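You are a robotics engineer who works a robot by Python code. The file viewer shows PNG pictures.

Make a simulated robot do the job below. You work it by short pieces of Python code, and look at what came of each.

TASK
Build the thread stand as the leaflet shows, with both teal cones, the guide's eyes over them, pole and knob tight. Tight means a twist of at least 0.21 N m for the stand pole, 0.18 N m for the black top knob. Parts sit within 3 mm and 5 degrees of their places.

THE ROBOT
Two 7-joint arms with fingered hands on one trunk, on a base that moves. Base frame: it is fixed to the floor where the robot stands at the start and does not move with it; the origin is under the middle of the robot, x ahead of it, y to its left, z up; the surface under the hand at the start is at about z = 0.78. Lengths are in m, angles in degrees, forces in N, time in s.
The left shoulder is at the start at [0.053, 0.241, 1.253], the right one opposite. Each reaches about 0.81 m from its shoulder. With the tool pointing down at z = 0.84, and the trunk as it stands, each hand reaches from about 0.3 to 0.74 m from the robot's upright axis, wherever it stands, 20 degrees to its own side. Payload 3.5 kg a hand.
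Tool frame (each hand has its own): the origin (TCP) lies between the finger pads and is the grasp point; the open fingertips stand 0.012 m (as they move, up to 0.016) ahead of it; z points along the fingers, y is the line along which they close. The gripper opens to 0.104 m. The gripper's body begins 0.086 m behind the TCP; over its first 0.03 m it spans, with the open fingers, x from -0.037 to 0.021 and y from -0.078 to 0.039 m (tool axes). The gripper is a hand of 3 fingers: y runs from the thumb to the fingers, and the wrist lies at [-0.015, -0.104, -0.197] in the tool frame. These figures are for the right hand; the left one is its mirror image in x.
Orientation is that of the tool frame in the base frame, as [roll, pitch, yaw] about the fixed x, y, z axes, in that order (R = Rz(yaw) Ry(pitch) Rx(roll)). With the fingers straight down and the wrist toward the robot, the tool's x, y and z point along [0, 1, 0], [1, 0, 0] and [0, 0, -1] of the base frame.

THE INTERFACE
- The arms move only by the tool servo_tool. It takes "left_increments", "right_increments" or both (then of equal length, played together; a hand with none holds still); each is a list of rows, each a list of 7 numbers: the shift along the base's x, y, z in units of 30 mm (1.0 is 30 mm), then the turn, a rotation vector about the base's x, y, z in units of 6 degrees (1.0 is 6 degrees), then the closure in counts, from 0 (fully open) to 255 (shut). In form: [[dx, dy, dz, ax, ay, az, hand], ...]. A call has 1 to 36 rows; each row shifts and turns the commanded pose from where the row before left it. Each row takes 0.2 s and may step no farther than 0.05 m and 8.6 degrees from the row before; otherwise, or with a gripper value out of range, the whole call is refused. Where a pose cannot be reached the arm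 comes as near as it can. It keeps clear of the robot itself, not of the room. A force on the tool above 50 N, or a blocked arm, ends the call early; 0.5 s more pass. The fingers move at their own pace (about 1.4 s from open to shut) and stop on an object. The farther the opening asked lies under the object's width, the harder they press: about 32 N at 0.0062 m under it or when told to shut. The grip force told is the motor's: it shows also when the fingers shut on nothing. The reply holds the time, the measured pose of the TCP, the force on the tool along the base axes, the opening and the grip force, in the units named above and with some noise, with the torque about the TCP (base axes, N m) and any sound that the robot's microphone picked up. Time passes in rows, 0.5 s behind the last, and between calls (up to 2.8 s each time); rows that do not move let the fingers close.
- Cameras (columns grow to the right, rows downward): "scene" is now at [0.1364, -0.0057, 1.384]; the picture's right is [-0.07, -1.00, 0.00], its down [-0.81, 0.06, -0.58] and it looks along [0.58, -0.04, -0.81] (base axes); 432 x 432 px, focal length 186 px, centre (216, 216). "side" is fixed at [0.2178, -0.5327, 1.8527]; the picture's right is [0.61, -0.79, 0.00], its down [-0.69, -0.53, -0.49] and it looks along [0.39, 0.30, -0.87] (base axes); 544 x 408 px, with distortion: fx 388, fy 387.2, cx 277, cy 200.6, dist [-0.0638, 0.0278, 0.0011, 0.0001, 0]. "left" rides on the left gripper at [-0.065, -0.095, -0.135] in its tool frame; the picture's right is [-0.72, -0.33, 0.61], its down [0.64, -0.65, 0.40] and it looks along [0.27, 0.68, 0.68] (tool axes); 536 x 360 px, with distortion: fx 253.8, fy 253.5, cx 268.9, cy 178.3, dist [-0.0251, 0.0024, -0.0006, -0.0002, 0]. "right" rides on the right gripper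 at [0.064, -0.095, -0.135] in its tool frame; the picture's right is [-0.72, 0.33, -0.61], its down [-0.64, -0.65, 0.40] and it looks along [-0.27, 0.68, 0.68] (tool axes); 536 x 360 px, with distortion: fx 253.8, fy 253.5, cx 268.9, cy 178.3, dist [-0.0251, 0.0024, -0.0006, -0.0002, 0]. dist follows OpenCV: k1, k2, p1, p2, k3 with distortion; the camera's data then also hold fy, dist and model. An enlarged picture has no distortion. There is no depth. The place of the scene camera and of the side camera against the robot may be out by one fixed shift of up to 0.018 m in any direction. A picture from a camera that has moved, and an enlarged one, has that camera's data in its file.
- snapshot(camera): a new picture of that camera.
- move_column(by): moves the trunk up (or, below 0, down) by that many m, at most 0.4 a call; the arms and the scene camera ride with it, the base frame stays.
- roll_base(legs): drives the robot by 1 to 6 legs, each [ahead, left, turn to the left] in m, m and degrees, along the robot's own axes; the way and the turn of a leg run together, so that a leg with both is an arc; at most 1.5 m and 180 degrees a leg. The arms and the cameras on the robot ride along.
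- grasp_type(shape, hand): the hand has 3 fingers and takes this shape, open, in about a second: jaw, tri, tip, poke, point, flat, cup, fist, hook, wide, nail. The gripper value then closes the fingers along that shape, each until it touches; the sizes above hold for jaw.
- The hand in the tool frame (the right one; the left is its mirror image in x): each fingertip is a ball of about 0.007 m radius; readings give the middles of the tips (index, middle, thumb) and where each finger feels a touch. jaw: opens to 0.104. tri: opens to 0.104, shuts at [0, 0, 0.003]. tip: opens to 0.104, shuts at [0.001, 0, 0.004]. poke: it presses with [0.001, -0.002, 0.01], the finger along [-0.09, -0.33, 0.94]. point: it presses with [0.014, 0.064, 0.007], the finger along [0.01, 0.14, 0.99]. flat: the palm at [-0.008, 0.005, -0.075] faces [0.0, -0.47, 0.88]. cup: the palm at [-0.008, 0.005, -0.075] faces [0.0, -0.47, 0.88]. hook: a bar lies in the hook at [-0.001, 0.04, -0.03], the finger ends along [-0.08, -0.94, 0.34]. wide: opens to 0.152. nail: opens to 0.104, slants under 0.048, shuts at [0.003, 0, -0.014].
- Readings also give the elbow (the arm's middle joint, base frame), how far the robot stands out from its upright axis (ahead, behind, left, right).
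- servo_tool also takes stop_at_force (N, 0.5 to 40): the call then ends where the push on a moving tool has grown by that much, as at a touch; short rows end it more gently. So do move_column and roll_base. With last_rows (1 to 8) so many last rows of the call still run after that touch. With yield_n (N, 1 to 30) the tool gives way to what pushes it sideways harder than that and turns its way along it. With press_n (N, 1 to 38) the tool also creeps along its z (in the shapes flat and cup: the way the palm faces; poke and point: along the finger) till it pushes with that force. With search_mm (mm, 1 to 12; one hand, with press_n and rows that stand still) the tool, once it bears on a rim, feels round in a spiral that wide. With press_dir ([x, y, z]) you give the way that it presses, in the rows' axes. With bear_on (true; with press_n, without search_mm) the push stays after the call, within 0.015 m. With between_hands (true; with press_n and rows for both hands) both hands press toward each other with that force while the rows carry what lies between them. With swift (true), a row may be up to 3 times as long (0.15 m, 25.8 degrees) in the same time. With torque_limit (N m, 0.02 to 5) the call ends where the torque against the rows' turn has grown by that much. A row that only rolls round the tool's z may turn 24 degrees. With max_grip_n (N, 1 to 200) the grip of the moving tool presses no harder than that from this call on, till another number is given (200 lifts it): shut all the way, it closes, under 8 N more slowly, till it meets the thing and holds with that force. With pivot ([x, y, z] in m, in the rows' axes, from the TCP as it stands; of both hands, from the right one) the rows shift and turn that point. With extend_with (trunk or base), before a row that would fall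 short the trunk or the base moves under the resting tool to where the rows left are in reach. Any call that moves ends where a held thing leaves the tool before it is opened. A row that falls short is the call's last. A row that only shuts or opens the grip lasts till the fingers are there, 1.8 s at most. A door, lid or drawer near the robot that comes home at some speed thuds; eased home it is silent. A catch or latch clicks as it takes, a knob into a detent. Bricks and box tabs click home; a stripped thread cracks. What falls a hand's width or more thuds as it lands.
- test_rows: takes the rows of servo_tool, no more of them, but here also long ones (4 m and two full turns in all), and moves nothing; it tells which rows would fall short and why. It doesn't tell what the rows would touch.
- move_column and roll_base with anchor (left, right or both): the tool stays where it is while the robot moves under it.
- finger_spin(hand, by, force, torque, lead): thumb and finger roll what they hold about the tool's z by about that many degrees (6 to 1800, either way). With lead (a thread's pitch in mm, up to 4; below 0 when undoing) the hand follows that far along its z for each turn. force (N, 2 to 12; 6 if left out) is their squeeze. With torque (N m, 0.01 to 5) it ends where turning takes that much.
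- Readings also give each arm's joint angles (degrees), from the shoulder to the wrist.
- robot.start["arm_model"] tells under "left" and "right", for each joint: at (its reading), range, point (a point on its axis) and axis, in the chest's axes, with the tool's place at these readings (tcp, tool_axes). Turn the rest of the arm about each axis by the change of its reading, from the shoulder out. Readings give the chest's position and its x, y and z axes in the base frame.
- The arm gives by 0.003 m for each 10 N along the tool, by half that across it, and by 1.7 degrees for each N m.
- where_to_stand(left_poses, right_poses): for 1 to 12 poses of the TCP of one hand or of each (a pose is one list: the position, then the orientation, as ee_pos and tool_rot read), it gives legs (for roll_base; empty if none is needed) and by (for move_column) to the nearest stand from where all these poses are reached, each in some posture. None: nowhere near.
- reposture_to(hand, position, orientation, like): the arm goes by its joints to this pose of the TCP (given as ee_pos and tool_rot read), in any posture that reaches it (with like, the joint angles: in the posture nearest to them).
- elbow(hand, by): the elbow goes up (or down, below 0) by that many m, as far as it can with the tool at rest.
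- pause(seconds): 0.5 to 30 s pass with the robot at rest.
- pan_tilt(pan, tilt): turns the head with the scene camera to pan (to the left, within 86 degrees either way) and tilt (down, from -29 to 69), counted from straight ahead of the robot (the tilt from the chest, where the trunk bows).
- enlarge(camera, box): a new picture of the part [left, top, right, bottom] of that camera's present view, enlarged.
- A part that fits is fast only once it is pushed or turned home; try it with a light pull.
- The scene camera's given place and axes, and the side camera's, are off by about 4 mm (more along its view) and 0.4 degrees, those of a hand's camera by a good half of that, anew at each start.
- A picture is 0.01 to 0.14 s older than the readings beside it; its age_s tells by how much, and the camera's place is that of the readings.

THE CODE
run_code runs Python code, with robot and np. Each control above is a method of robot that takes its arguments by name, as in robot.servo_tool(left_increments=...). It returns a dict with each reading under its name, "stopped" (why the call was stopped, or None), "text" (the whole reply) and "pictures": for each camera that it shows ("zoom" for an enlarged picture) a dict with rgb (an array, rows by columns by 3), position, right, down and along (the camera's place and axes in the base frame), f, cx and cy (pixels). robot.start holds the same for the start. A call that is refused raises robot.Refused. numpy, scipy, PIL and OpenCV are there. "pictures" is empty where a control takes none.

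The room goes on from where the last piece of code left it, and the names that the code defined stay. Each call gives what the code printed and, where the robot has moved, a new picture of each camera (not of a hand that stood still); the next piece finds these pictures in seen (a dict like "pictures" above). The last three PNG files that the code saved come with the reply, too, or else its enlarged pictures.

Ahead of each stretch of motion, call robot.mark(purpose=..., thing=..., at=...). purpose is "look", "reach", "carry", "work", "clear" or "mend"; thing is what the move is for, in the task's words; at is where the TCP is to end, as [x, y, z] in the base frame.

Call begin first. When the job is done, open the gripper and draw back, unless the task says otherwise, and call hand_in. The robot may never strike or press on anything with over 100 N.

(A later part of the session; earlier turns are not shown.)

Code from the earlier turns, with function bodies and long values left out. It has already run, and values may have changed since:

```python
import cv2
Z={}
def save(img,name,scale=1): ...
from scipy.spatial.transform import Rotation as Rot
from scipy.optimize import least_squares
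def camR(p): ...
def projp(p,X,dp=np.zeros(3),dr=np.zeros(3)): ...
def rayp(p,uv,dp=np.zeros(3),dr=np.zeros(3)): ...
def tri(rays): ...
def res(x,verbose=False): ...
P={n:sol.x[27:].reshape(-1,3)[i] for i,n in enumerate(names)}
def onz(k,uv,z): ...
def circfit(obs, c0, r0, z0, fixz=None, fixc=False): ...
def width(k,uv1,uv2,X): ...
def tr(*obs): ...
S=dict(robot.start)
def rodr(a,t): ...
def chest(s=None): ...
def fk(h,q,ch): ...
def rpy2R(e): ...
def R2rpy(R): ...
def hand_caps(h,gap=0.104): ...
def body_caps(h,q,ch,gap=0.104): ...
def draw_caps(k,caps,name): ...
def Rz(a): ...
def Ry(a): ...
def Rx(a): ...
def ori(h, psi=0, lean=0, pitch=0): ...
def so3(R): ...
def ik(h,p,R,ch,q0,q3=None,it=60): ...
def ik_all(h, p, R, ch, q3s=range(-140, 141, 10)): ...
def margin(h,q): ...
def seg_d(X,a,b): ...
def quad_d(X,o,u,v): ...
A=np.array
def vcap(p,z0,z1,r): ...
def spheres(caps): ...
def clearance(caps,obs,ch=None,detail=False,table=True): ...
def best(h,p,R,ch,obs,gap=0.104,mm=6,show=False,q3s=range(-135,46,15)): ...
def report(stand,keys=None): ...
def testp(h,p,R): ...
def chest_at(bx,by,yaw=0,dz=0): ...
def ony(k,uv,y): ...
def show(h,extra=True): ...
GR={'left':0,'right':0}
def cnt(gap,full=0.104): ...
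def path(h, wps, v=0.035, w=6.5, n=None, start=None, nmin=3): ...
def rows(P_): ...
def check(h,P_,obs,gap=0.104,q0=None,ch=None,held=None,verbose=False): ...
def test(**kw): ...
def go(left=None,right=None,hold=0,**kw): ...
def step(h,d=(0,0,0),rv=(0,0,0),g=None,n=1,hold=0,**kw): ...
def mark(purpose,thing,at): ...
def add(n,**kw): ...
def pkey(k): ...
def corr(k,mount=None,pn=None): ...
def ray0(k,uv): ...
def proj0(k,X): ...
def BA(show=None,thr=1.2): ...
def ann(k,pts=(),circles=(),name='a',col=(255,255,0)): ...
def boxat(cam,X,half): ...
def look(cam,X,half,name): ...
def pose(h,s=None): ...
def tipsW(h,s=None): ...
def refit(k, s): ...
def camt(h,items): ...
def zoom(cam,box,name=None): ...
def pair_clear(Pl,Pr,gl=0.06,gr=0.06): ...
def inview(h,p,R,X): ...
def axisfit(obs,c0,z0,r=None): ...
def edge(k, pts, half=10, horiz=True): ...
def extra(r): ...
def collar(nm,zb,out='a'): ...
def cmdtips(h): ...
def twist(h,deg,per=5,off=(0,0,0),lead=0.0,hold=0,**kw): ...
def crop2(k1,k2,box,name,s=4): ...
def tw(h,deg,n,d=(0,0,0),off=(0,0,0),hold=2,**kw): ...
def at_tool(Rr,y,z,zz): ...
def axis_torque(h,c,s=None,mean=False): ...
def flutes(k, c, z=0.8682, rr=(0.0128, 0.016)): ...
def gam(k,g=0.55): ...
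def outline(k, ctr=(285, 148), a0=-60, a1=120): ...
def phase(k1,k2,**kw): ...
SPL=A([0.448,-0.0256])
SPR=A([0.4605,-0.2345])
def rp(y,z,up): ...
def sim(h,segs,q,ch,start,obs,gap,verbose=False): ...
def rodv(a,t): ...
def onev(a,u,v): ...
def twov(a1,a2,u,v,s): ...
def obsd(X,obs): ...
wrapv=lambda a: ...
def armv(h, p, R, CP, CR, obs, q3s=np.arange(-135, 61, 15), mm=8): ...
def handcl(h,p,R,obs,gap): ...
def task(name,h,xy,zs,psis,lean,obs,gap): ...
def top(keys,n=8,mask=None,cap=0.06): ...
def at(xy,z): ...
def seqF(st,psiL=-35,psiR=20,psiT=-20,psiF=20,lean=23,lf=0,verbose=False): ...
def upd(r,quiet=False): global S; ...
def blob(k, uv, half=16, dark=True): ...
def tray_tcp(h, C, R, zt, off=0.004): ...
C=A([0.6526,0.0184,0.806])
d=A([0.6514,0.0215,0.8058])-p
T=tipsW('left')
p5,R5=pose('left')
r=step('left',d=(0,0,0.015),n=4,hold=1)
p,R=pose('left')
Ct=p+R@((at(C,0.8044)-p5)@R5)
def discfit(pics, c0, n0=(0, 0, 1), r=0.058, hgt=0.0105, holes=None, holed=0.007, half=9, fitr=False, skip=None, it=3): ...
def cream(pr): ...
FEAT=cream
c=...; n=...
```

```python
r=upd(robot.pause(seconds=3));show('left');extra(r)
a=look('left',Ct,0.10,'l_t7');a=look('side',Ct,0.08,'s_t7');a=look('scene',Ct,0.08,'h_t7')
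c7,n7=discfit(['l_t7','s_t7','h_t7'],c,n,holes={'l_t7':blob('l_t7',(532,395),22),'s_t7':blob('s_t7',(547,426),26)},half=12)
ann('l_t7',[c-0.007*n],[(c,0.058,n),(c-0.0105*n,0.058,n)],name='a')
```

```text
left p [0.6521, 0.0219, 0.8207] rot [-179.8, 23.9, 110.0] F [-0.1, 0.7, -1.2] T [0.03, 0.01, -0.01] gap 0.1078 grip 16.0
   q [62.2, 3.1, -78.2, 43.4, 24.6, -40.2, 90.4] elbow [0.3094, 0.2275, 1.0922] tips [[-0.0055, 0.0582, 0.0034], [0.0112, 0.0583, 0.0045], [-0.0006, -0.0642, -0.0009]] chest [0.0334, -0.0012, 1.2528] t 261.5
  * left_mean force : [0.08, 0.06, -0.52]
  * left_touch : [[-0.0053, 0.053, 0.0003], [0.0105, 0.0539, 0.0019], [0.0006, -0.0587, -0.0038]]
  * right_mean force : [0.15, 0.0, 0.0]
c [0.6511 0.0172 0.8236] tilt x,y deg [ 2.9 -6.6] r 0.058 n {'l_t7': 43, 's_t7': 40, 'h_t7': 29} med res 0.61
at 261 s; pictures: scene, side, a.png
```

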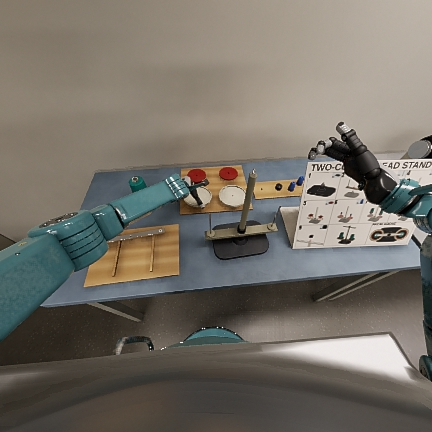

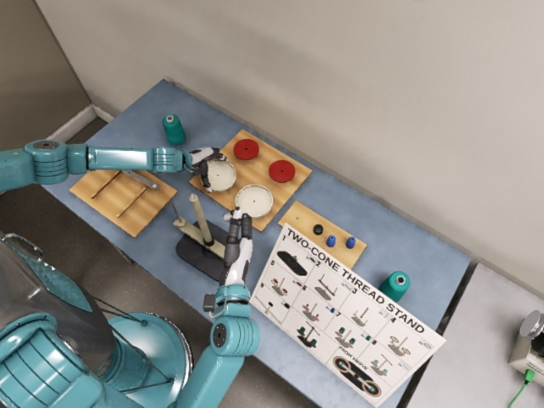

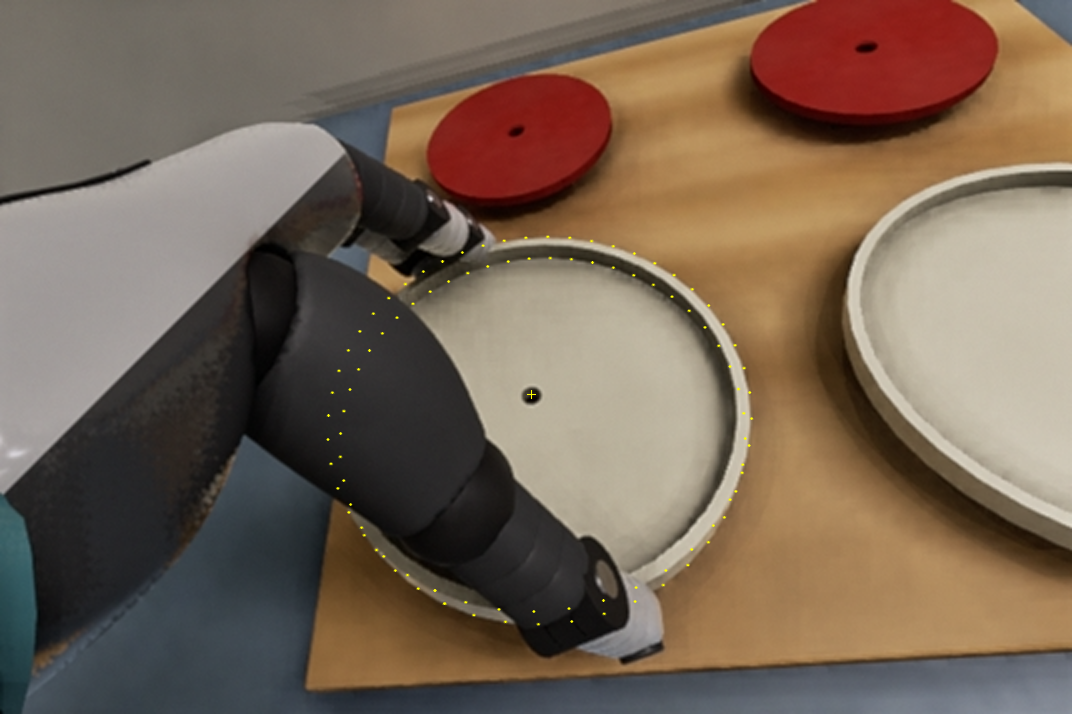

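```python
def level(R,n,psi=None):
    ax=np.cross(n,[0,0,1]);s=np.linalg.norm(ax);Q=Rot.from_rotvec(ax/max(s,1e-9)*np.arcsin(s)).as_matrix()@R
    if psi is not None: Q=Rz(psi-np.degrees(np.arctan2(Q[1,1],Q[0,1])))@Q
    return Q
p,R=pose('left');cm,nm=(c+c7)/2,(n+n7)/2;nm/=np.linalg.norm(nm)
HT=(cm-0.0105*nm-p)@R;NT=nm@R;print('hole bottom in tool',HT,NT)
R1=level(R,nm,15);R2=level(R,nm,-5);R3=level(R,nm,-15)
tgt=at(SPL,0.9745)-R3@HT
Pl=path('left',[(p+[-0.012,0,0.05],R1,None),(A([0.59,0.005,0.965]),level(R,nm,3),None),(A([0.53,-0.006,0.997]),R2,None),(A([0.475,-0.017,0.997]),level(R,nm,-12),None),(tgt,R3,None)],v=0.024,w=4)
held=[(HT+0.005*NT+0.052*(np.cos(t)*np.cross(NT,[0,1,0])/np.linalg.norm(np.cross(NT,[0,1,0]))+np.sin(t)*A([0,1,0])),)*2+(0.006,) for t in np.linspace(0,2*np.pi,24)]
q=check('left',Pl,['pole','pstud','spL','coneL'],gap=0.11,held=held,verbose=True);test(left=Pl)
P2=path('left',[(at(SPL,0.855)-R3@HT,R3,None)],start=Pl[-1][:2]);check('left',P2,['pole','pstud','spL'],gap=0.11,q0=q,verbose=True);
```

```text
hole bottom in tool [ 0.0012 -0.0024  0.0067] [-0.52    0.0069 -0.8542]
0 [0.651 0.021 0.827] True (0.028, 'table', 'held') [ 62.   5. -78.  47.  25. -41.  90.] [0.31  0.238 1.091]
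1 [0.648 0.021 0.843] True (0.047, 'table', 'held') [ 62.   9. -77.  54.  26. -41.  91.] [0.31  0.259 1.091]
2 [0.642 0.021 0.864] True (0.071, 'table', 'held') [ 62.  14. -76.  62.  27. -41.  91.] [0.308 0.283 1.093]
3 [0.635 0.02  0.885] True (0.088, 'spL', 'cam') [ 63.  17. -76.  68.  29. -42.  89.] [0.309 0.299 1.1  ]
4 [0.626 0.018 0.907] True (0.099, 'spL', 'cam') [ 65.  19. -76.  73.  32. -44.  87.] [0.31  0.312 1.108]
5 [0.616 0.014 0.929] True (0.098, 'spL', 'th2') [ 67.  21. -76.  78.  35. -47.  85.] [0.312 0.322 1.117]
6 [0.604 0.009 0.948] True (0.086, 'spL', 'th2') [ 68.  23. -76.  82.  38. -49.  84.] [0.313 0.332 1.125]
7 [0.591 0.005 0.964] True (0.072, 'spL', 'th2') [ 69.  25. -76.  87.  40. -50.  82.] [0.313 0.34  1.132]
8 [0.575 0.002 0.978] True (0.057, 'spL', 'th2') [ 70.  26. -76.  91.  42. -52.  81.] [0.312 0.349 1.137]
9 [ 0.554 -0.002  0.991] True (0.043, 'spL', 'th2') [ 71.  28. -76.  96.  43. -53.  81.] [0.31  0.358 1.142]
10 [ 0.532 -0.006  0.997] True (0.032, 'spL', 'th2') [ 71.  30. -76. 101.  44. -54.  81.] [0.307 0.366 1.143]
11 [ 0.51  -0.01   0.997] True (0.024, 'spL', 'held') [ 70.  31. -77. 105.  44. -54.  81.] [0.303 0.372 1.142]
12 [ 0.488 -0.014  0.997] True (0.026, 'spL', 'held') [ 70.  32. -77. 109.  44. -55.  81.] [0.299 0.377 1.14 ]
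13 [ 0.467 -0.019  0.995] True (0.037, 'spL', 'held') [ 69.  33. -78. 112.  43. -55.  81.] [0.296 0.38  1.138]
14 [ 0.455 -0.023  0.985] True (0.039, 'pole', 'held') [ 68.  33. -79. 114.  42. -54.  81.] [0.293 0.381 1.132]
15 [ 0.451 -0.024  0.981] True (0.038, 'pole', 'held') [ 67.  33. -79. 114.  41. -54.  80.] [0.292 0.381 1.13 ]
rows 16 min clearance ((0.024, 'spL', 'held'), 11, True) ik fails [] end q [ 67.  33. -79. 114.  41. -54.  80.] elbow [0.292 0.381 1.13 ]
every row is in reach
0 [ 0.451 -0.024  0.971] True (0.046, 'spL', 'th2') [ 66.  33. -80. 113.  40. -53.  80.] [0.29  0.38  1.125]
1 [ 0.451 -0.024  0.948] True (0.041, 'spL', 'th2') [ 64.  33. -81. 111.  37. -50.  80.] [0.285 0.379 1.114]
2 [ 0.451 -0.024  0.918] True (0.03, 'spL', 'backI') [ 61.  32. -82. 108.  34. -47.  80.] [0.278 0.375 1.1  ]
3 [ 0.451 -0.024  0.889] True (0.024, 'spL', 'backI') [ 58.  31. -83. 104.  31. -43.  79.] [0.272 0.371 1.087]
4 [ 0.451 -0.024  0.868] True (0.024, 'spL', 'backI') [ 56.  30. -83. 101.  29. -40.  79.] [0.267 0.367 1.079]
5 [ 0.451 -0.024  0.861] True (0.024, 'spL', 'backI') [ 55.  30. -84. 100.  29. -40.  79.] [0.266 0.365 1.076]
rows 6 min clearance ((0.024, 'spL', 'backI'), 3, True) ik fails [] end q [ 55.  30. -84. 100.  29. -40.  79.] elbow [0.266 0.365 1.076]
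at 261 s; pictures: scene, side
```

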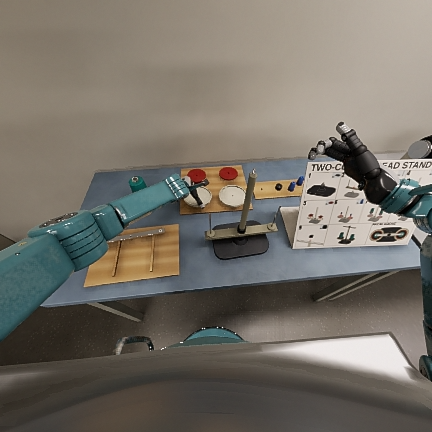

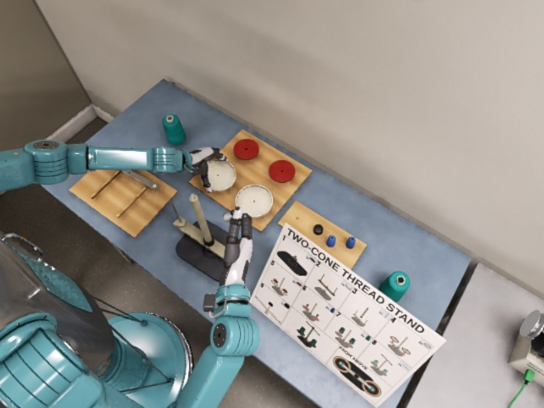

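```python
mark('carry','left tray',at(SPL,0.855)-R3@HT)
r=go(left=Pl)
def trayshot(h,tag,half=12):
    p,R=pose(h);n=R@NT;c=p+R@HT+0.0105*n;ks=[h[0]+'_'+tag,'s_'+tag,'h_'+tag]
    look(h,c,0.10,ks[0]);look('side',c,0.075,ks[1]);look('scene',c,0.075,ks[2])
    for k,nm in zip(ks,'abc'): ann(k,[c-0.007*n],[(c,0.058,n)],name=nm)
    print('expected c',c.round(4),n.round(3),[proj0(k,c-0.007*n).round(0) for k in ks])
    return ks,c,n
ks,c,n=trayshot('left','t8')
```

```text
left p [0.4508, -0.0222, 0.9818] rot [179.3, 31.4, 74.9] F [0.2, 0.4, -0.2] T [0.02, -0.01, 0.01] gap 0.1087 grip 15.5
   q [68.3, 33.6, -80.7, 114.1, 40.5, -52.8, 82.3] elbow [0.2935, 0.3856, 1.1332] tips [[-0.0055, 0.0582, 0.0034], [0.0117, 0.0563, 0.0039], [-0.0006, -0.0642, -0.0009]] chest [0.0334, -0.0013, 1.253] t 265.0
  * left_touch : [[-0.0051, 0.0524, 0.0003], [0.0101, 0.0528, 0.0019], [0.0001, -0.0591, -0.0043]]
  * left joints allow a turn about the tool's z of : [30.0, -130.0]
expected c [ 0.4479 -0.0249  0.985 ] [-0.004  0.003  1.   ] [array([535., 401.]), array([562., 435.]), array([437., 454.])]
at 265 s; pictures: scene, left, side, a.png, b.png, c.png
```

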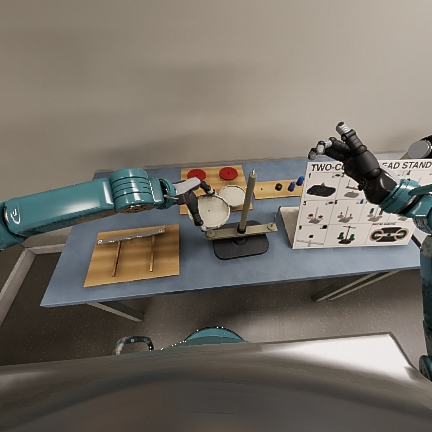

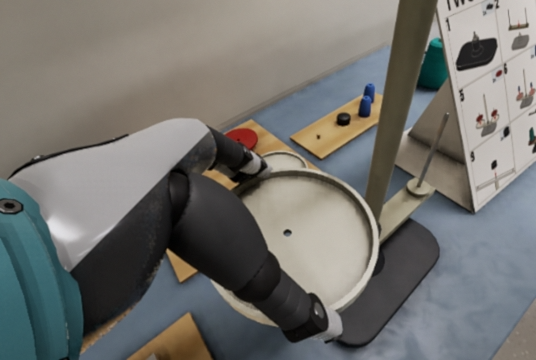

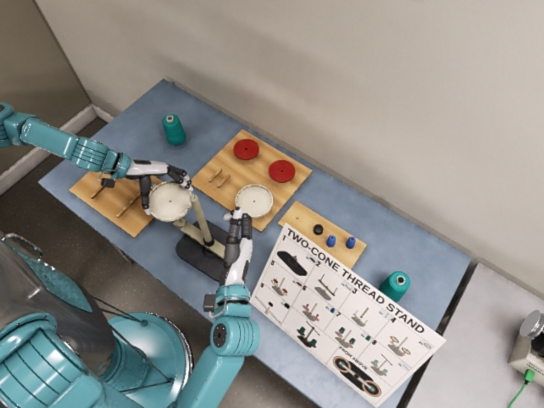

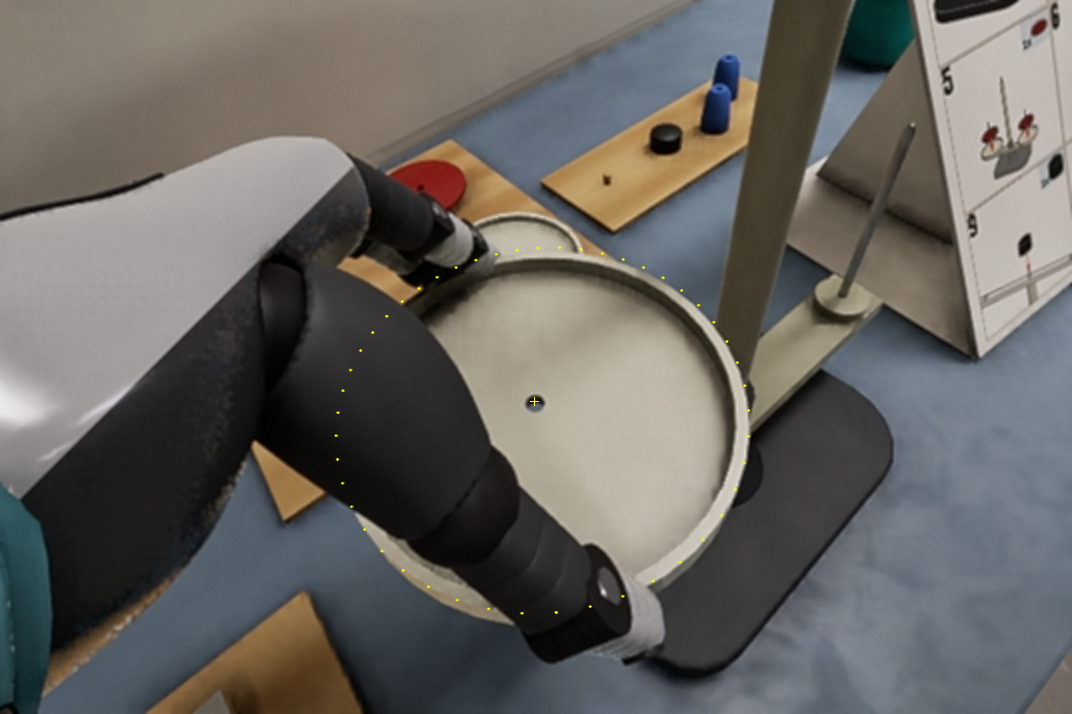

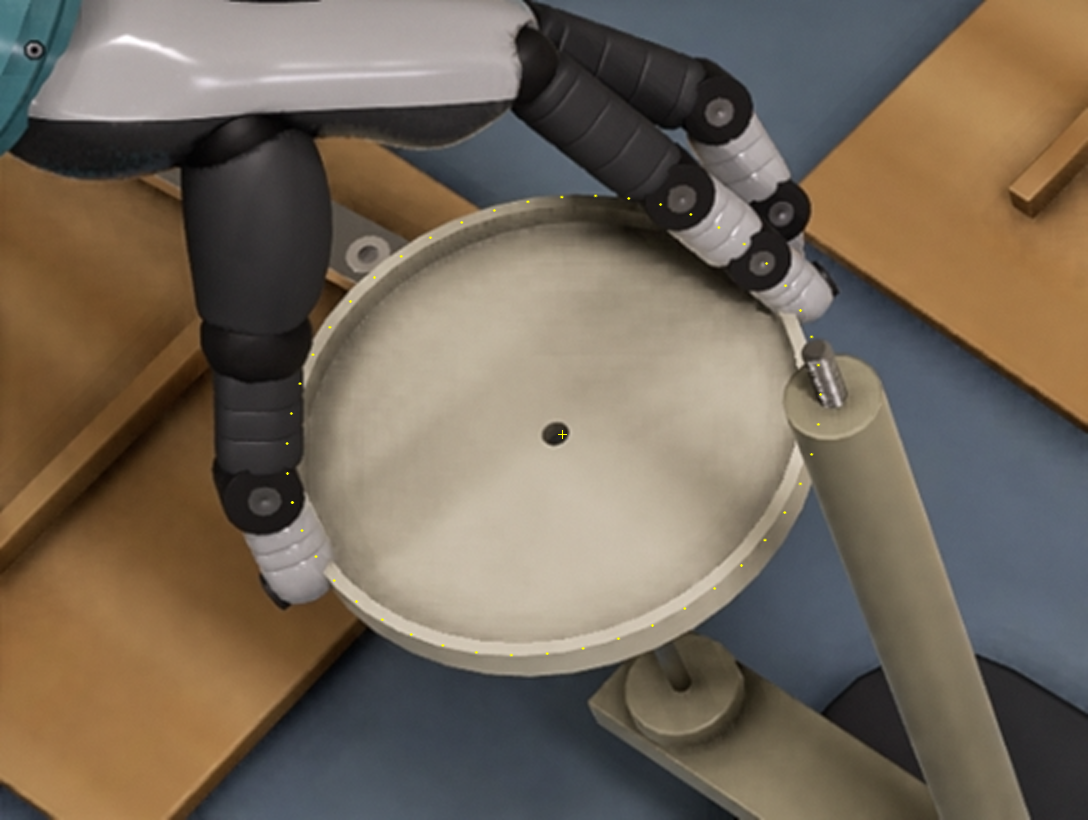

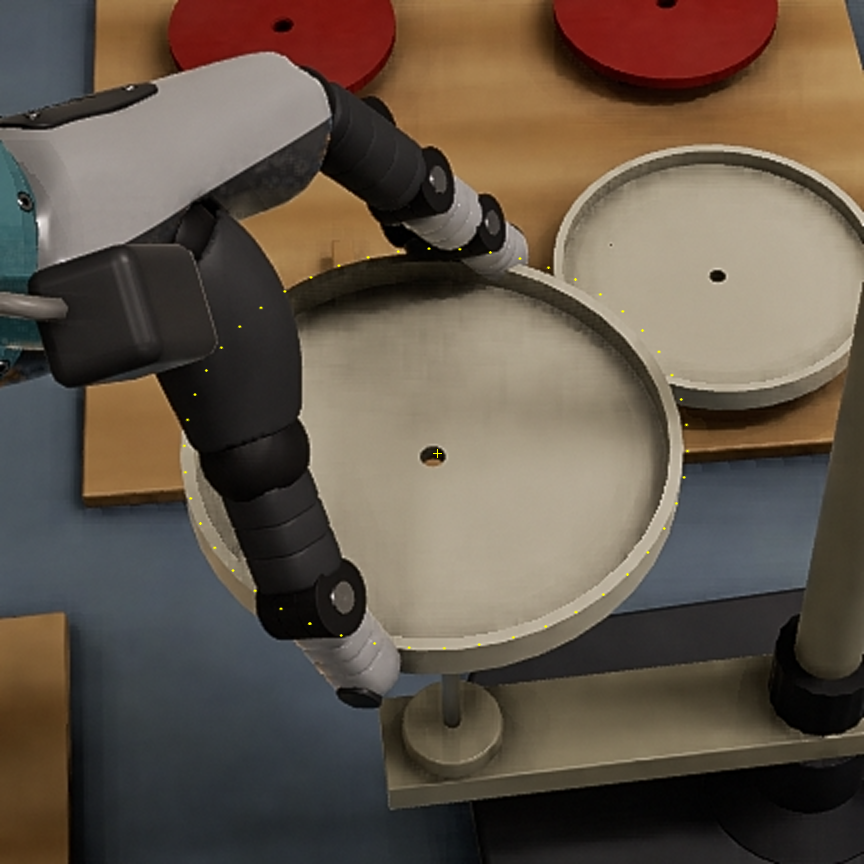

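```python
hs={'l_t8':blob('l_t8',(535,403),22),'s_t8':blob('s_t8',(555,433),36),'h_t8':blob('h_t8',(432,456),34)};print(hs)
print('hole (side+scene)',tri([ray0(k,hs[k]) for k in('s_t8','h_t8')]),'all',tri([ray0(k,hs[k]) for k in hs]))
c8,n8=discfit(ks,c,n,holes=hs)
print('base now',tri([ray0('s_t8',(683,686)),ray0('h_t8',(452,722))]),'boss centre',tri([ray0('s_t8',(685,686)),ray0('h_t8',(453,724))]))
print('tip before',tri([ray0('s_e',(279,196)),ray0('h_eL',(429.5,302))]),'base before',tri([ray0('s_e',(351,352)),ray0('h_eL',(440,543))]))
print([proj0(k,at(SPL,0.855)).round(1) for k in('s_t8','h_t8')])
print('right spindle from left cam',proj0('l_t8',at(SPR,0.9665)).round(1),proj0('l_t8',at(SPR,0.855)).round(1))
```

```text
{'l_t8': (np.float64(534.9), np.float64(403.0)), 's_t8': (np.float64(555.6), np.float64(433.9)), 'h_t8': (np.float64(432.8), np.float64(455.6))}
hole (side+scene) [ 0.447  -0.0239  0.9785] all [ 0.4468 -0.0241  0.9789]
c [ 0.4471 -0.0241  0.9857] tilt x,y deg [ 0.2 -1. ] r 0.058 n {'l_t8': 35, 's_t8': 41, 'h_t8': 33} med res 0.65
base now [ 0.4482 -0.0256  0.8542] boss centre [ 0.4484 -0.0257  0.8532]
tip before [ 0.4485 -0.0256  0.9658] base before [ 0.4481 -0.0254  0.8542]
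[array([682. , 684.7]), array([452.3, 721.4])]
right spindle from left cam [911.  124.7] [841.5 296.4]
at 265 s; pictures: none, as the robot has not moved
```

```python
g=GR['left']
rw=[[0.0013/0.03,-0.0016/0.03,-0.003/0.03,0,0,0,g],[0,0,-0.003/0.03,0,0,0,g]]+[[0,0,-0.0016/0.03,0,0,0,g]]*4+[[0,0,-0.003/0.03,0,0,0,g]]*2
r=upd(robot.servo_tool(left_increments=rw,stop_at_force=3));show('left');extra(r)
ks,c,n=trayshot('left','t9')
```

```text
left p [0.452, -0.0235, 0.9641] rot [179.3, 31.4, 74.9] F [-0.4, 0.2, 0.4] T [-0.04, 0.02, -0.03] gap 0.1087 grip 15.9
   q [66.3, 32.9, -81.3, 112.0, 38.6, -50.9, 81.8] elbow [0.2919, 0.3814, 1.1244] tips [[-0.0055, 0.0582, 0.0034], [0.0117, 0.0563, 0.0039], [-0.0006, -0.0642, -0.0009]] chest [0.0334, -0.0012, 1.253] t 267.0
  * left_touch : [[-0.0053, 0.0533, -0.0003], [0.0108, 0.0527, 0.0019], [-0.0001, -0.0588, -0.004]]
  * left joints allow a turn about the tool's z of : [30.0, -130.0]
expected c [ 0.4496 -0.0266  0.9674] [-0.003  0.003  1.   ] [array([536., 399.]), array([562., 437.]), array([434., 456.])]
at 267 s; pictures: scene, left, side, a.png, b.png, c.png
```

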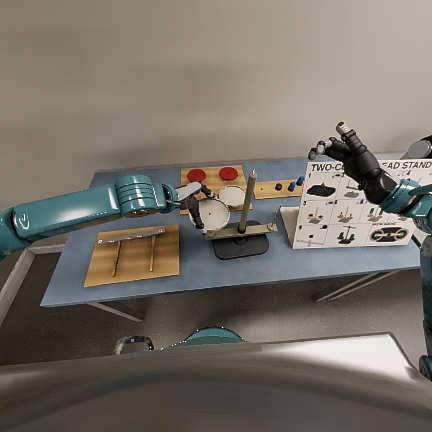

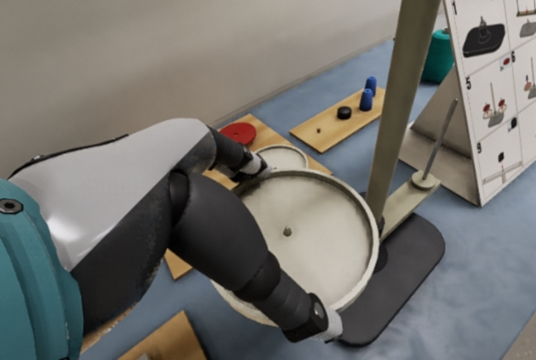

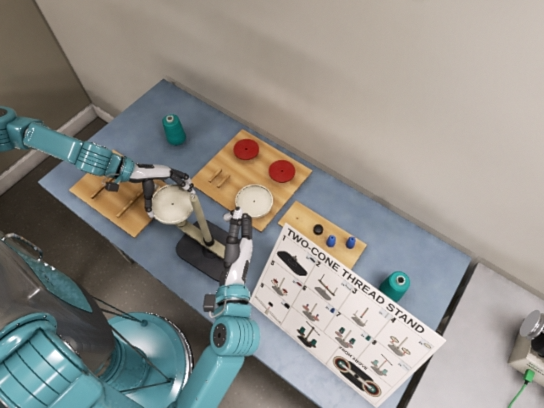

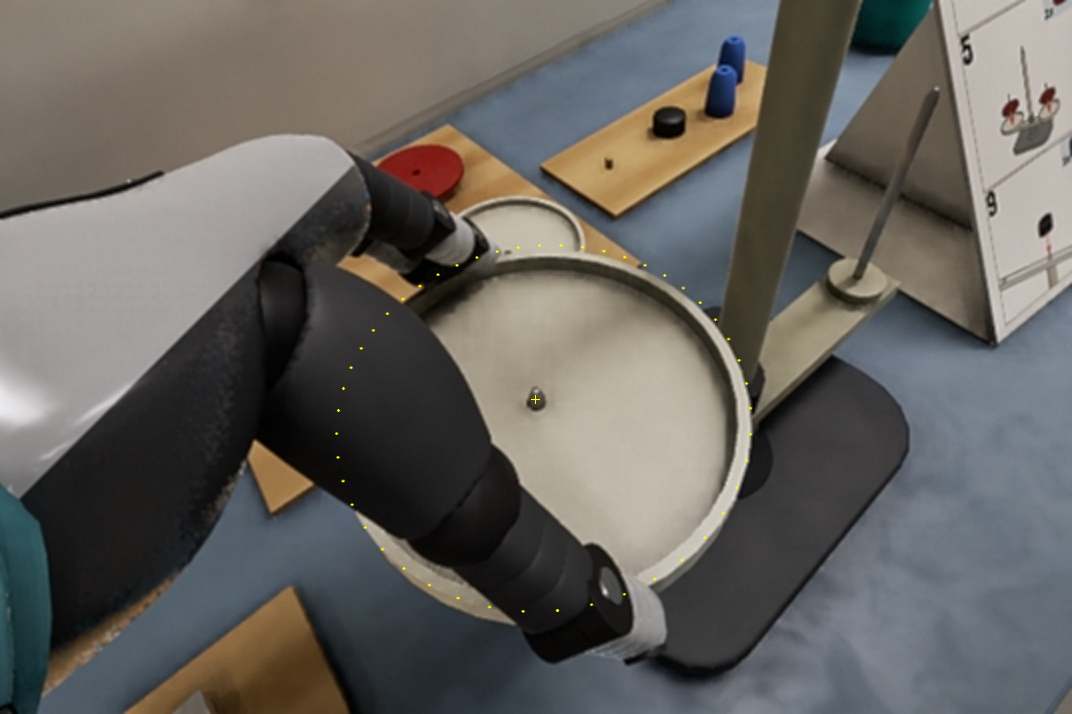

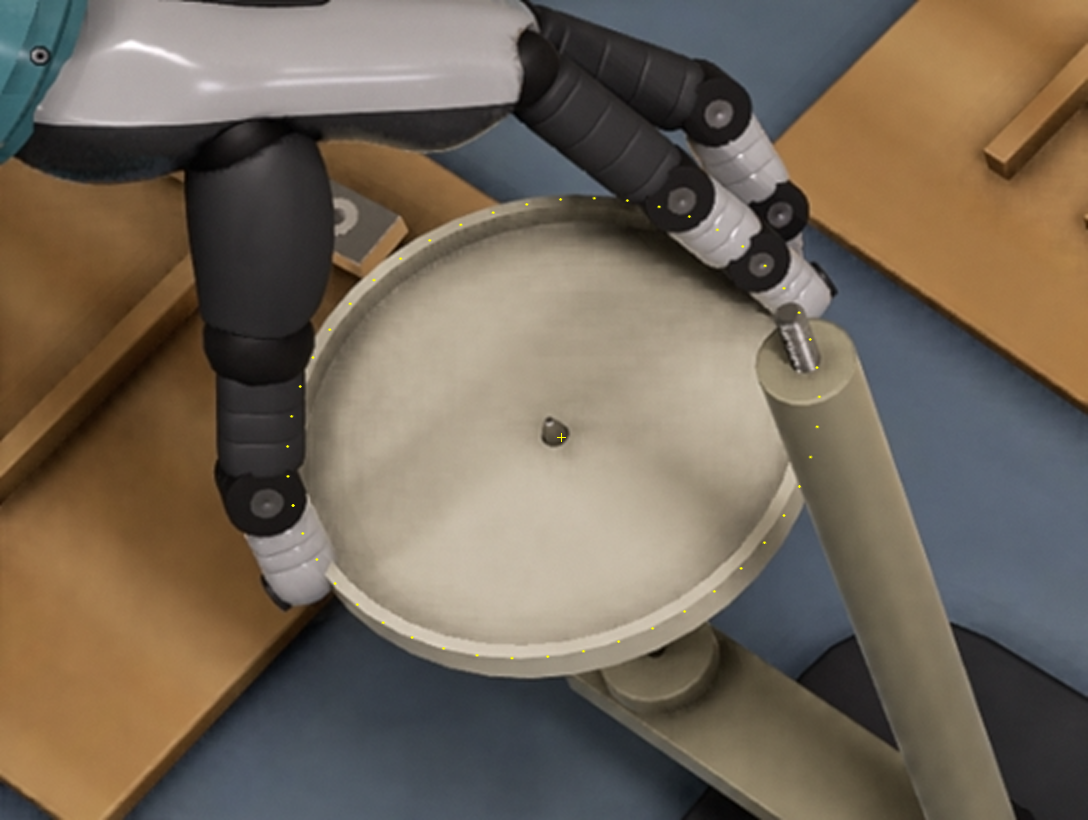

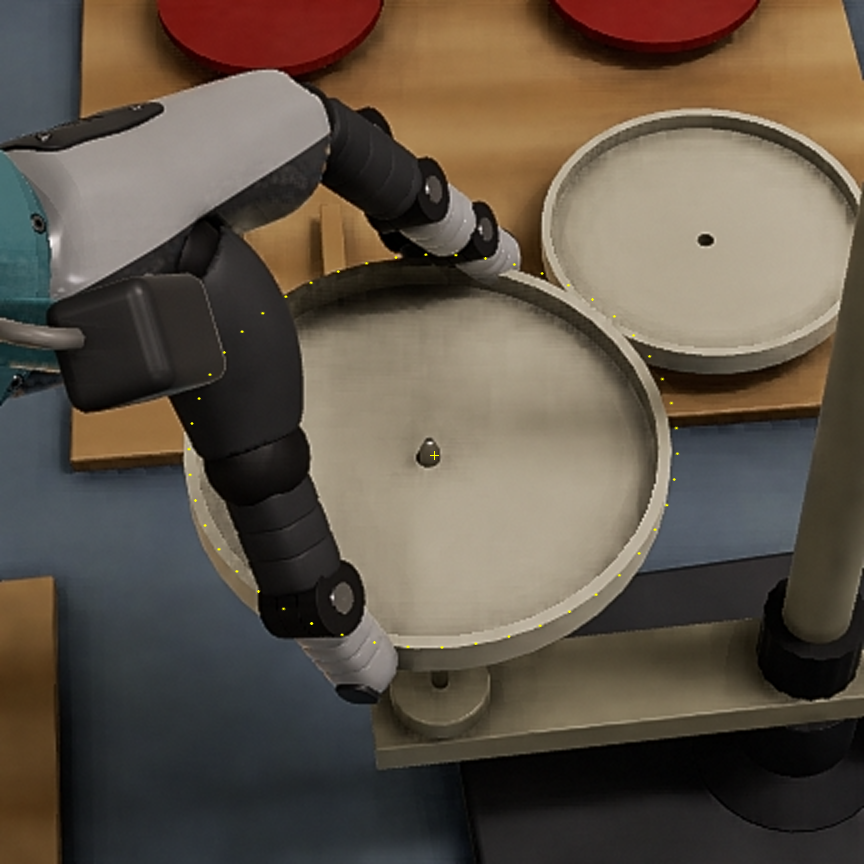

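```python
g=GR['left'];p,R=pose('left')
dz=[0.004,0.005]+[0.005]*17+[0.004,0.003,0.002,0.001];print(sum(dz))
rw=[[0,0,-d/0.03,0,0,0,g] for d in dz]
r=upd(robot.servo_tool(left_increments=rw,stop_at_force=4));show('left');extra(r)
ks,c,n=trayshot('left','t10')
c10,n10=discfit(ks,c,n)
```

```text
0.10400000000000001
STOPPED: stopped in row 23 (left hand): the force on the tool changed by as much as was asked; the commanded pose now lies on the row's line, as far along as the tool got
left p [0.4518, -0.0242, 0.866] rot [179.3, 31.5, 75.0] F [-0.5, -0.4, 0.4] T [-0.07, -0.01, 0.02] gap 0.1082 grip 15.8
   q [55.9, 29.8, -84.3, 100.0, 28.2, -39.5, 80.5] elbow [0.2667, 0.3643, 1.081] tips [[-0.0066, 0.0574, 0.003], [0.0113, 0.0573, 0.0052], [0.0004, -0.0645, -0.0011]] chest [0.0333, -0.0011, 1.2526] t 272.0
  * left_touch : [[-0.005, 0.0516, 0.0012], [0.0112, 0.0535, 0.0026], [0.0001, -0.0595, -0.0041]]
  * left joints allow a turn about the tool's z of : [120.0, -160.0]
  * stopped in row 23 (left hand) : the force on the tool changed by as much as was asked; the commanded pose now lies on the row's line, as far along as the tool got
expected c [ 0.4494 -0.0271  0.8684] [-0.004  0.004  1.   ] [array([531., 402.]), array([560., 422.]), array([433., 452.])]
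c [ 0.449  -0.0262  0.8692] tilt x,y deg [ 1.4 -0.9] r 0.058 n {'l_t10': 37, 's_t10': 35, 'h_t10': 38} med res 0.55
at 272 s; pictures: scene, left, side, a.png, b.png, c.png
```

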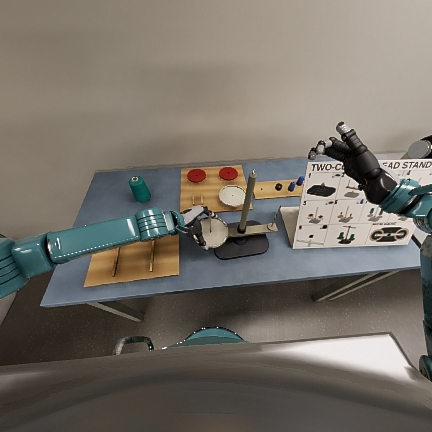

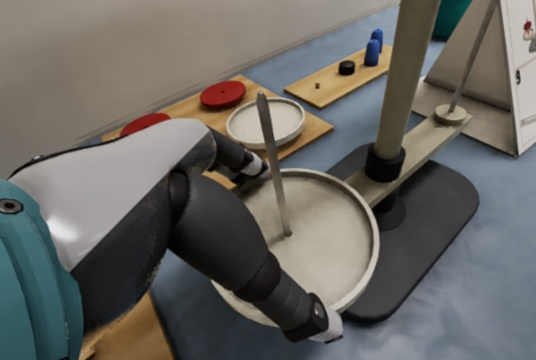

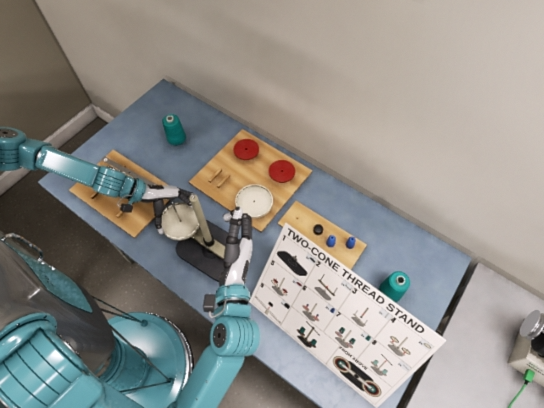

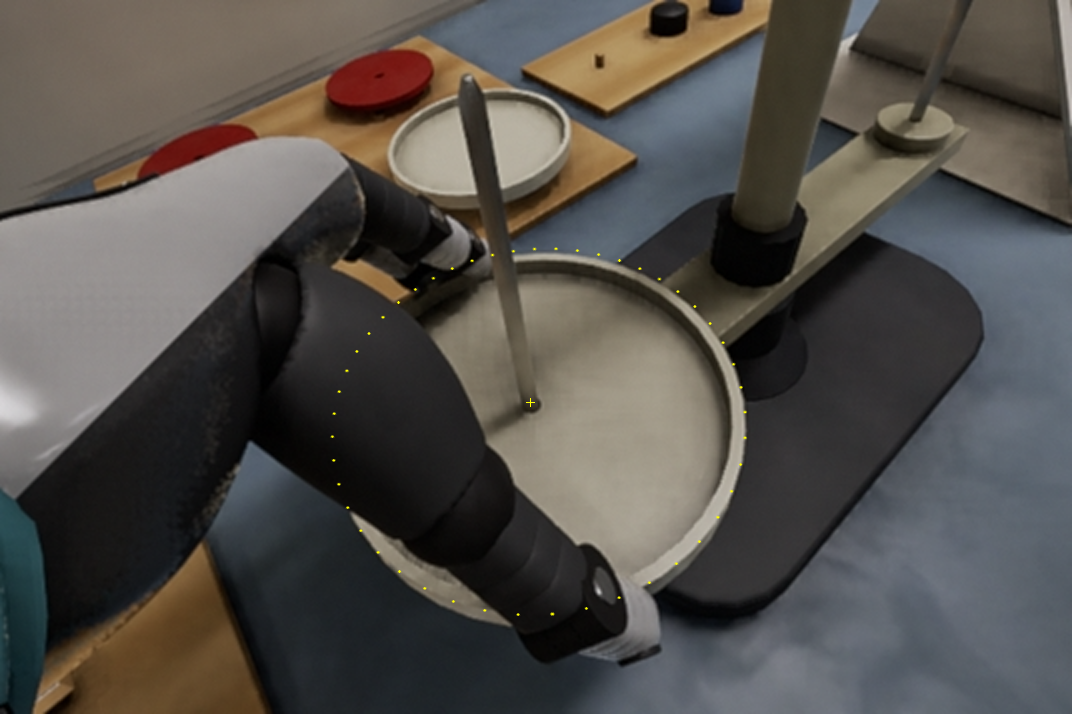

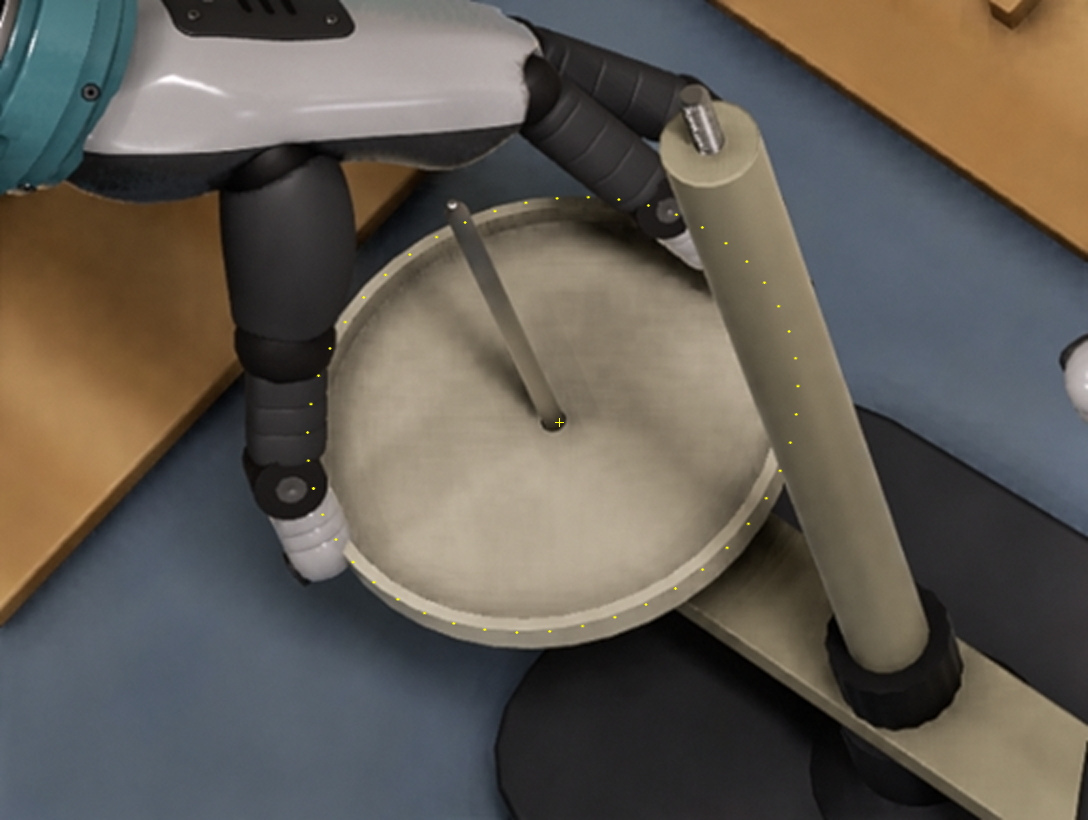

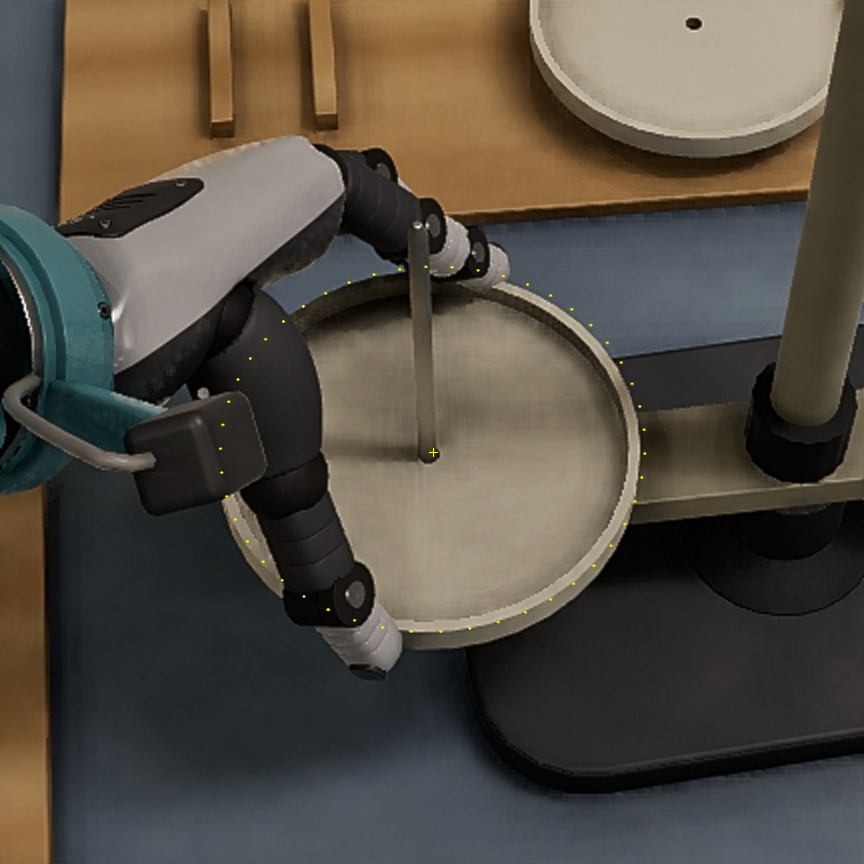

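```python
mark('clear','left tray',pose('left')[0])
r=step('left',g=0,n=1,max_grip_n=16)
look('left',at(SPL,0.865),0.10,'l_t11');look('side',at(SPL,0.865),0.075,'s_t11');look('scene',at(SPL,0.865),0.075,'h_t11')
c11,n11=discfit(['l_t11','s_t11','h_t11'],at(SPL,0.865))
ann('h_t11',[],[(c11,0.058,n11)],name='a')
CR_=A([0.6524,-0.1290,0.806])
for psi in (45,55,65,75,85):
    Rr=ori('right',psi,-25);tp=tray_tcp('right',CR_,Rr,0.002);print(psi,tp.round(4))
    best('right',tp,Rr,chest(),['pole','pstud','spR','spL'],0.14,show=True,q3s=range(-120,31,15))
```

```text
left p [0.4518, -0.0243, 0.8656] rot [179.3, 31.5, 75.0] F [-0.5, 0.1, 0.0] T [0.0, 0.02, 0.01] gap 0.1519 grip 0.0
   q [55.9, 29.8, -84.3, 100.0, 28.2, -39.5, 80.5] elbow [0.2667, 0.3643, 1.081] tips [[-0.0059, 0.0825, -0.015], [0.0115, 0.0827, -0.0127], [-0.0002, -0.0844, -0.015]] chest [0.0334, -0.0012, 1.2526] t 273.6
  * left_mean force : [0.24, 0.0, 0.48]
  * right_mean force : [0.01, -0.1, -0.02]
  * left joints allow a turn about the tool's z of : [120.0, -160.0]
c [ 0.4486 -0.0257  0.869 ] tilt x,y deg [0.5 0.1] r 0.058 n {'l_t11': 38, 's_t11': 48, 'h_t11': 48} med res 0.55
45 [ 0.649  -0.1256  0.8066]
(0.003, 'pole', 'cam') [  79.   12. -120.   52.   44.  -22.   34.] [ 0.337 -0.28   1.152]
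(0.003, 'pole', 'cam') [  73.   14. -105.   52.   42.  -27.   21.] [ 0.327 -0.29   1.13 ]
(0.003, 'pole', 'cam') [ 67.  15. -90.  52.  38. -31.  11.] [ 0.315 -0.294  1.107]
(0.002, 'pole', 'cam') [ 60.  14. -75.  52.  33. -35.   1.] [ 0.302 -0.29   1.085]
(0.001, 'pole', 'fore') [ 54.  12. -60.  52.  28. -38.  -9.] [ 0.289 -0.28   1.064]
(-0.004, 'pole', 'fore') [ 49.   8. -45.  52.  22. -41. -19.] [ 0.276 -0.264  1.047]
(-0.011, 'pole', 'fore') [ 45.   3. -30.  52.  15. -44. -29.] [ 0.265 -0.242  1.034]
(-0.017, 'pole', 'fore') [ 42.  -4. -15.  52.   8. -45. -40.] [ 0.256 -0.215  1.027]
(-0.025, 'pole', 'fore') [ 41. -11.   0.  52.   0. -46. -51.] [ 0.251 -0.186  1.028]
55 [ 0.6484 -0.1262  0.8066]
(-0.0, 'pole', 'cam') [  79.   14. -120.   51.   60.  -14.   10.] [ 0.336 -0.291  1.153]
(-0.0, 'pole', 'cam') [  73.   16. -105.   51.   58.  -20.   -2.] [ 0.326 -0.3    1.132]
(-0.0, 'pole', 'cam') [ 67.  17. -90.  51.  54. -25. -12.] [ 0.314 -0.303  1.11 ]
(-0.0, 'pole', 'cam') [ 61.  16. -75.  51.  49. -30. -20.] [ 0.302 -0.3    1.088]
(-0.0, 'pole', 'cam') [ 55.  14. -60.  51.  43. -35. -29.] [ 0.29  -0.291  1.068]
(-0.002, 'spR', 'fore') [ 50.  10. -45.  51.  36. -39. -38.] [ 0.278 -0.275  1.05 ]
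(-0.0, 'pole', 'cam') [ 46.   5. -30.  51.  29. -43. -47.] [ 0.268 -0.254  1.037]
(-0.0, 'pole', 'cam') [ 43.  -1. -15.  51.  21. -46. -56.] [ 0.26  -0.228  1.029]
(-0.007, 'pole', 'fore') [ 42.  -8.   0.  51.  13. -48. -66.] [ 0.255 -0.199  1.029]
(-0.017, 'pole', 'fore') [ 43. -15.  15.  51.   4. -49. -76.] [ 0.255 -0.172  1.036]
65 [ 0.648  -0.127   0.8066]
(0.018, 'pole', 'cam') [  79.   15. -120.   47.  110.  -10.  -48.] [ 0.334 -0.294  1.151]
(0.018, 'pole', 'cam') [  73.   17. -105.   47.   92.  -16.  -43.] [ 0.325 -0.303  1.132]
(0.015, 'spR', 'fore') [ 67.  18. -90.  47.  80. -22. -44.] [ 0.315 -0.306  1.112]
(0.006, 'spR', 'fore') [ 62.  17. -75.  47.  70. -28. -48.] [ 0.304 -0.303  1.092]
(-0.001, 'spR', 'fore') [ 56.  15. -60.  47.  61. -34. -53.] [ 0.293 -0.294  1.074]
(-0.006, 'spR', 'fore') [ 51.  11. -45.  47.  52. -39. -59.] [ 0.283 -0.28   1.057]
(-0.009, 'spR', 'fore') [ 48.   6. -30.  47.  43. -44. -65.] [ 0.275 -0.261  1.045]
(-0.006, 'spR', 'fore') [ 45.   1. -15.  47.  33. -48. -73.] [ 0.268 -0.238  1.037]
(0.0, 'spR', 'fore') [ 44.  -6.   0.  47.  24. -51. -80.] [ 0.265 -0.212  1.036]
(0.003, 'pole', 'fore') [ 45. -12.  15.  47.  14. -53. -88.] [ 0.265 -0.188  1.041]
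75 [ 0.6477 -0.1277  0.8066]
(0.027, 'spR', 'cam') [  78.   14. -120.   41.  152.  -18.  -97.] [ 0.333 -0.29   1.146]
(0.026, 'spR', 'fore') [  73.   16. -105.   41.  127.  -22.  -85.] [ 0.326 -0.297  1.13 ]
(0.019, 'spR', 'fore') [ 68.  16. -90.  41. 108. -26. -79.] [ 0.318 -0.299  1.114]
(0.012, 'spR', 'fore') [ 63.  16. -75.  41.  93. -31. -77.] [ 0.309 -0.297  1.098]
(0.005, 'spR', 'fore') [ 58.  14. -60.  41.  80. -37. -78.] [ 0.301 -0.29   1.082]
(-0.002, 'spR', 'fore') [ 54.  11. -45.  41.  68. -42. -80.] [ 0.293 -0.278  1.069]
(-0.006, 'spR', 'fore') [ 51.   7. -30.  41.  56. -47. -84.] [ 0.287 -0.263  1.059]
(-0.008, 'spR', 'fore') [ 49.   2. -15.  41.  44. -51. -89.] [ 0.282 -0.244  1.052]
(-0.005, 'spR', 'fore') [ 48.  -3.   0.  41.  33. -55. -94.] [ 0.28  -0.224  1.051]
(-0.0, 'spR', 'fore') [  49.   -9.   15.   41.   22.  -57. -100.] [ 0.28  -0.204  1.054]
(0.007, 'spR', 'fore') [  51.  -13.   30.   41.   10.  -59. -107.] [ 0.283 -0.186  1.062]
85 [ 0.6476 -0.1286  0.8066]
(0.028, 'leafF', 'fore') [  72.   11. -105.   27.  146.  -34. -111.] [ 0.327 -0.273  1.125]
(0.026, 'spR', 'fore') [  69.   12.  -90.   27.  128.  -37. -107.] [ 0.323 -0.274  1.116]
(0.021, 'spR', 'fore') [  65.   11.  -75.   27.  111.  -40. -104.] [ 0.318 -0.273  1.107]
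(0.016, 'spR', 'fore') [  62.   10.  -60.   27.   96.  -43. -103.] [ 0.313 -0.269  1.098]
(0.011, 'spR', 'fore') [  59.    8.  -45.   27.   82.  -47. -103.] [ 0.31  -0.263  1.091]
(0.006, 'spR', 'fore') [  57.    5.  -30.   27.   68.  -51. -104.] [ 0.306 -0.254  1.085]
(0.003, 'spR', 'fore') [  56.    2.  -15.   27.   54.  -54. -106.] [ 0.304 -0.244  1.081]
(0.003, 'spR', 'fore') [  56.   -2.    0.   27.   41.  -57. -109.] [ 0.303 -0.234  1.08 ]
(0.005, 'spR', 'fore') [  56.   -5.   15.   27.   28.  -59. -113.] [ 0.304 -0.223  1.082]
(0.009, 'spR', 'fore') [  57.   -8.   30.   27.   15.  -60. -117.] [ 0.306 -0.213  1.085]
at 274 s; pictures: scene, left, side, a.png
```

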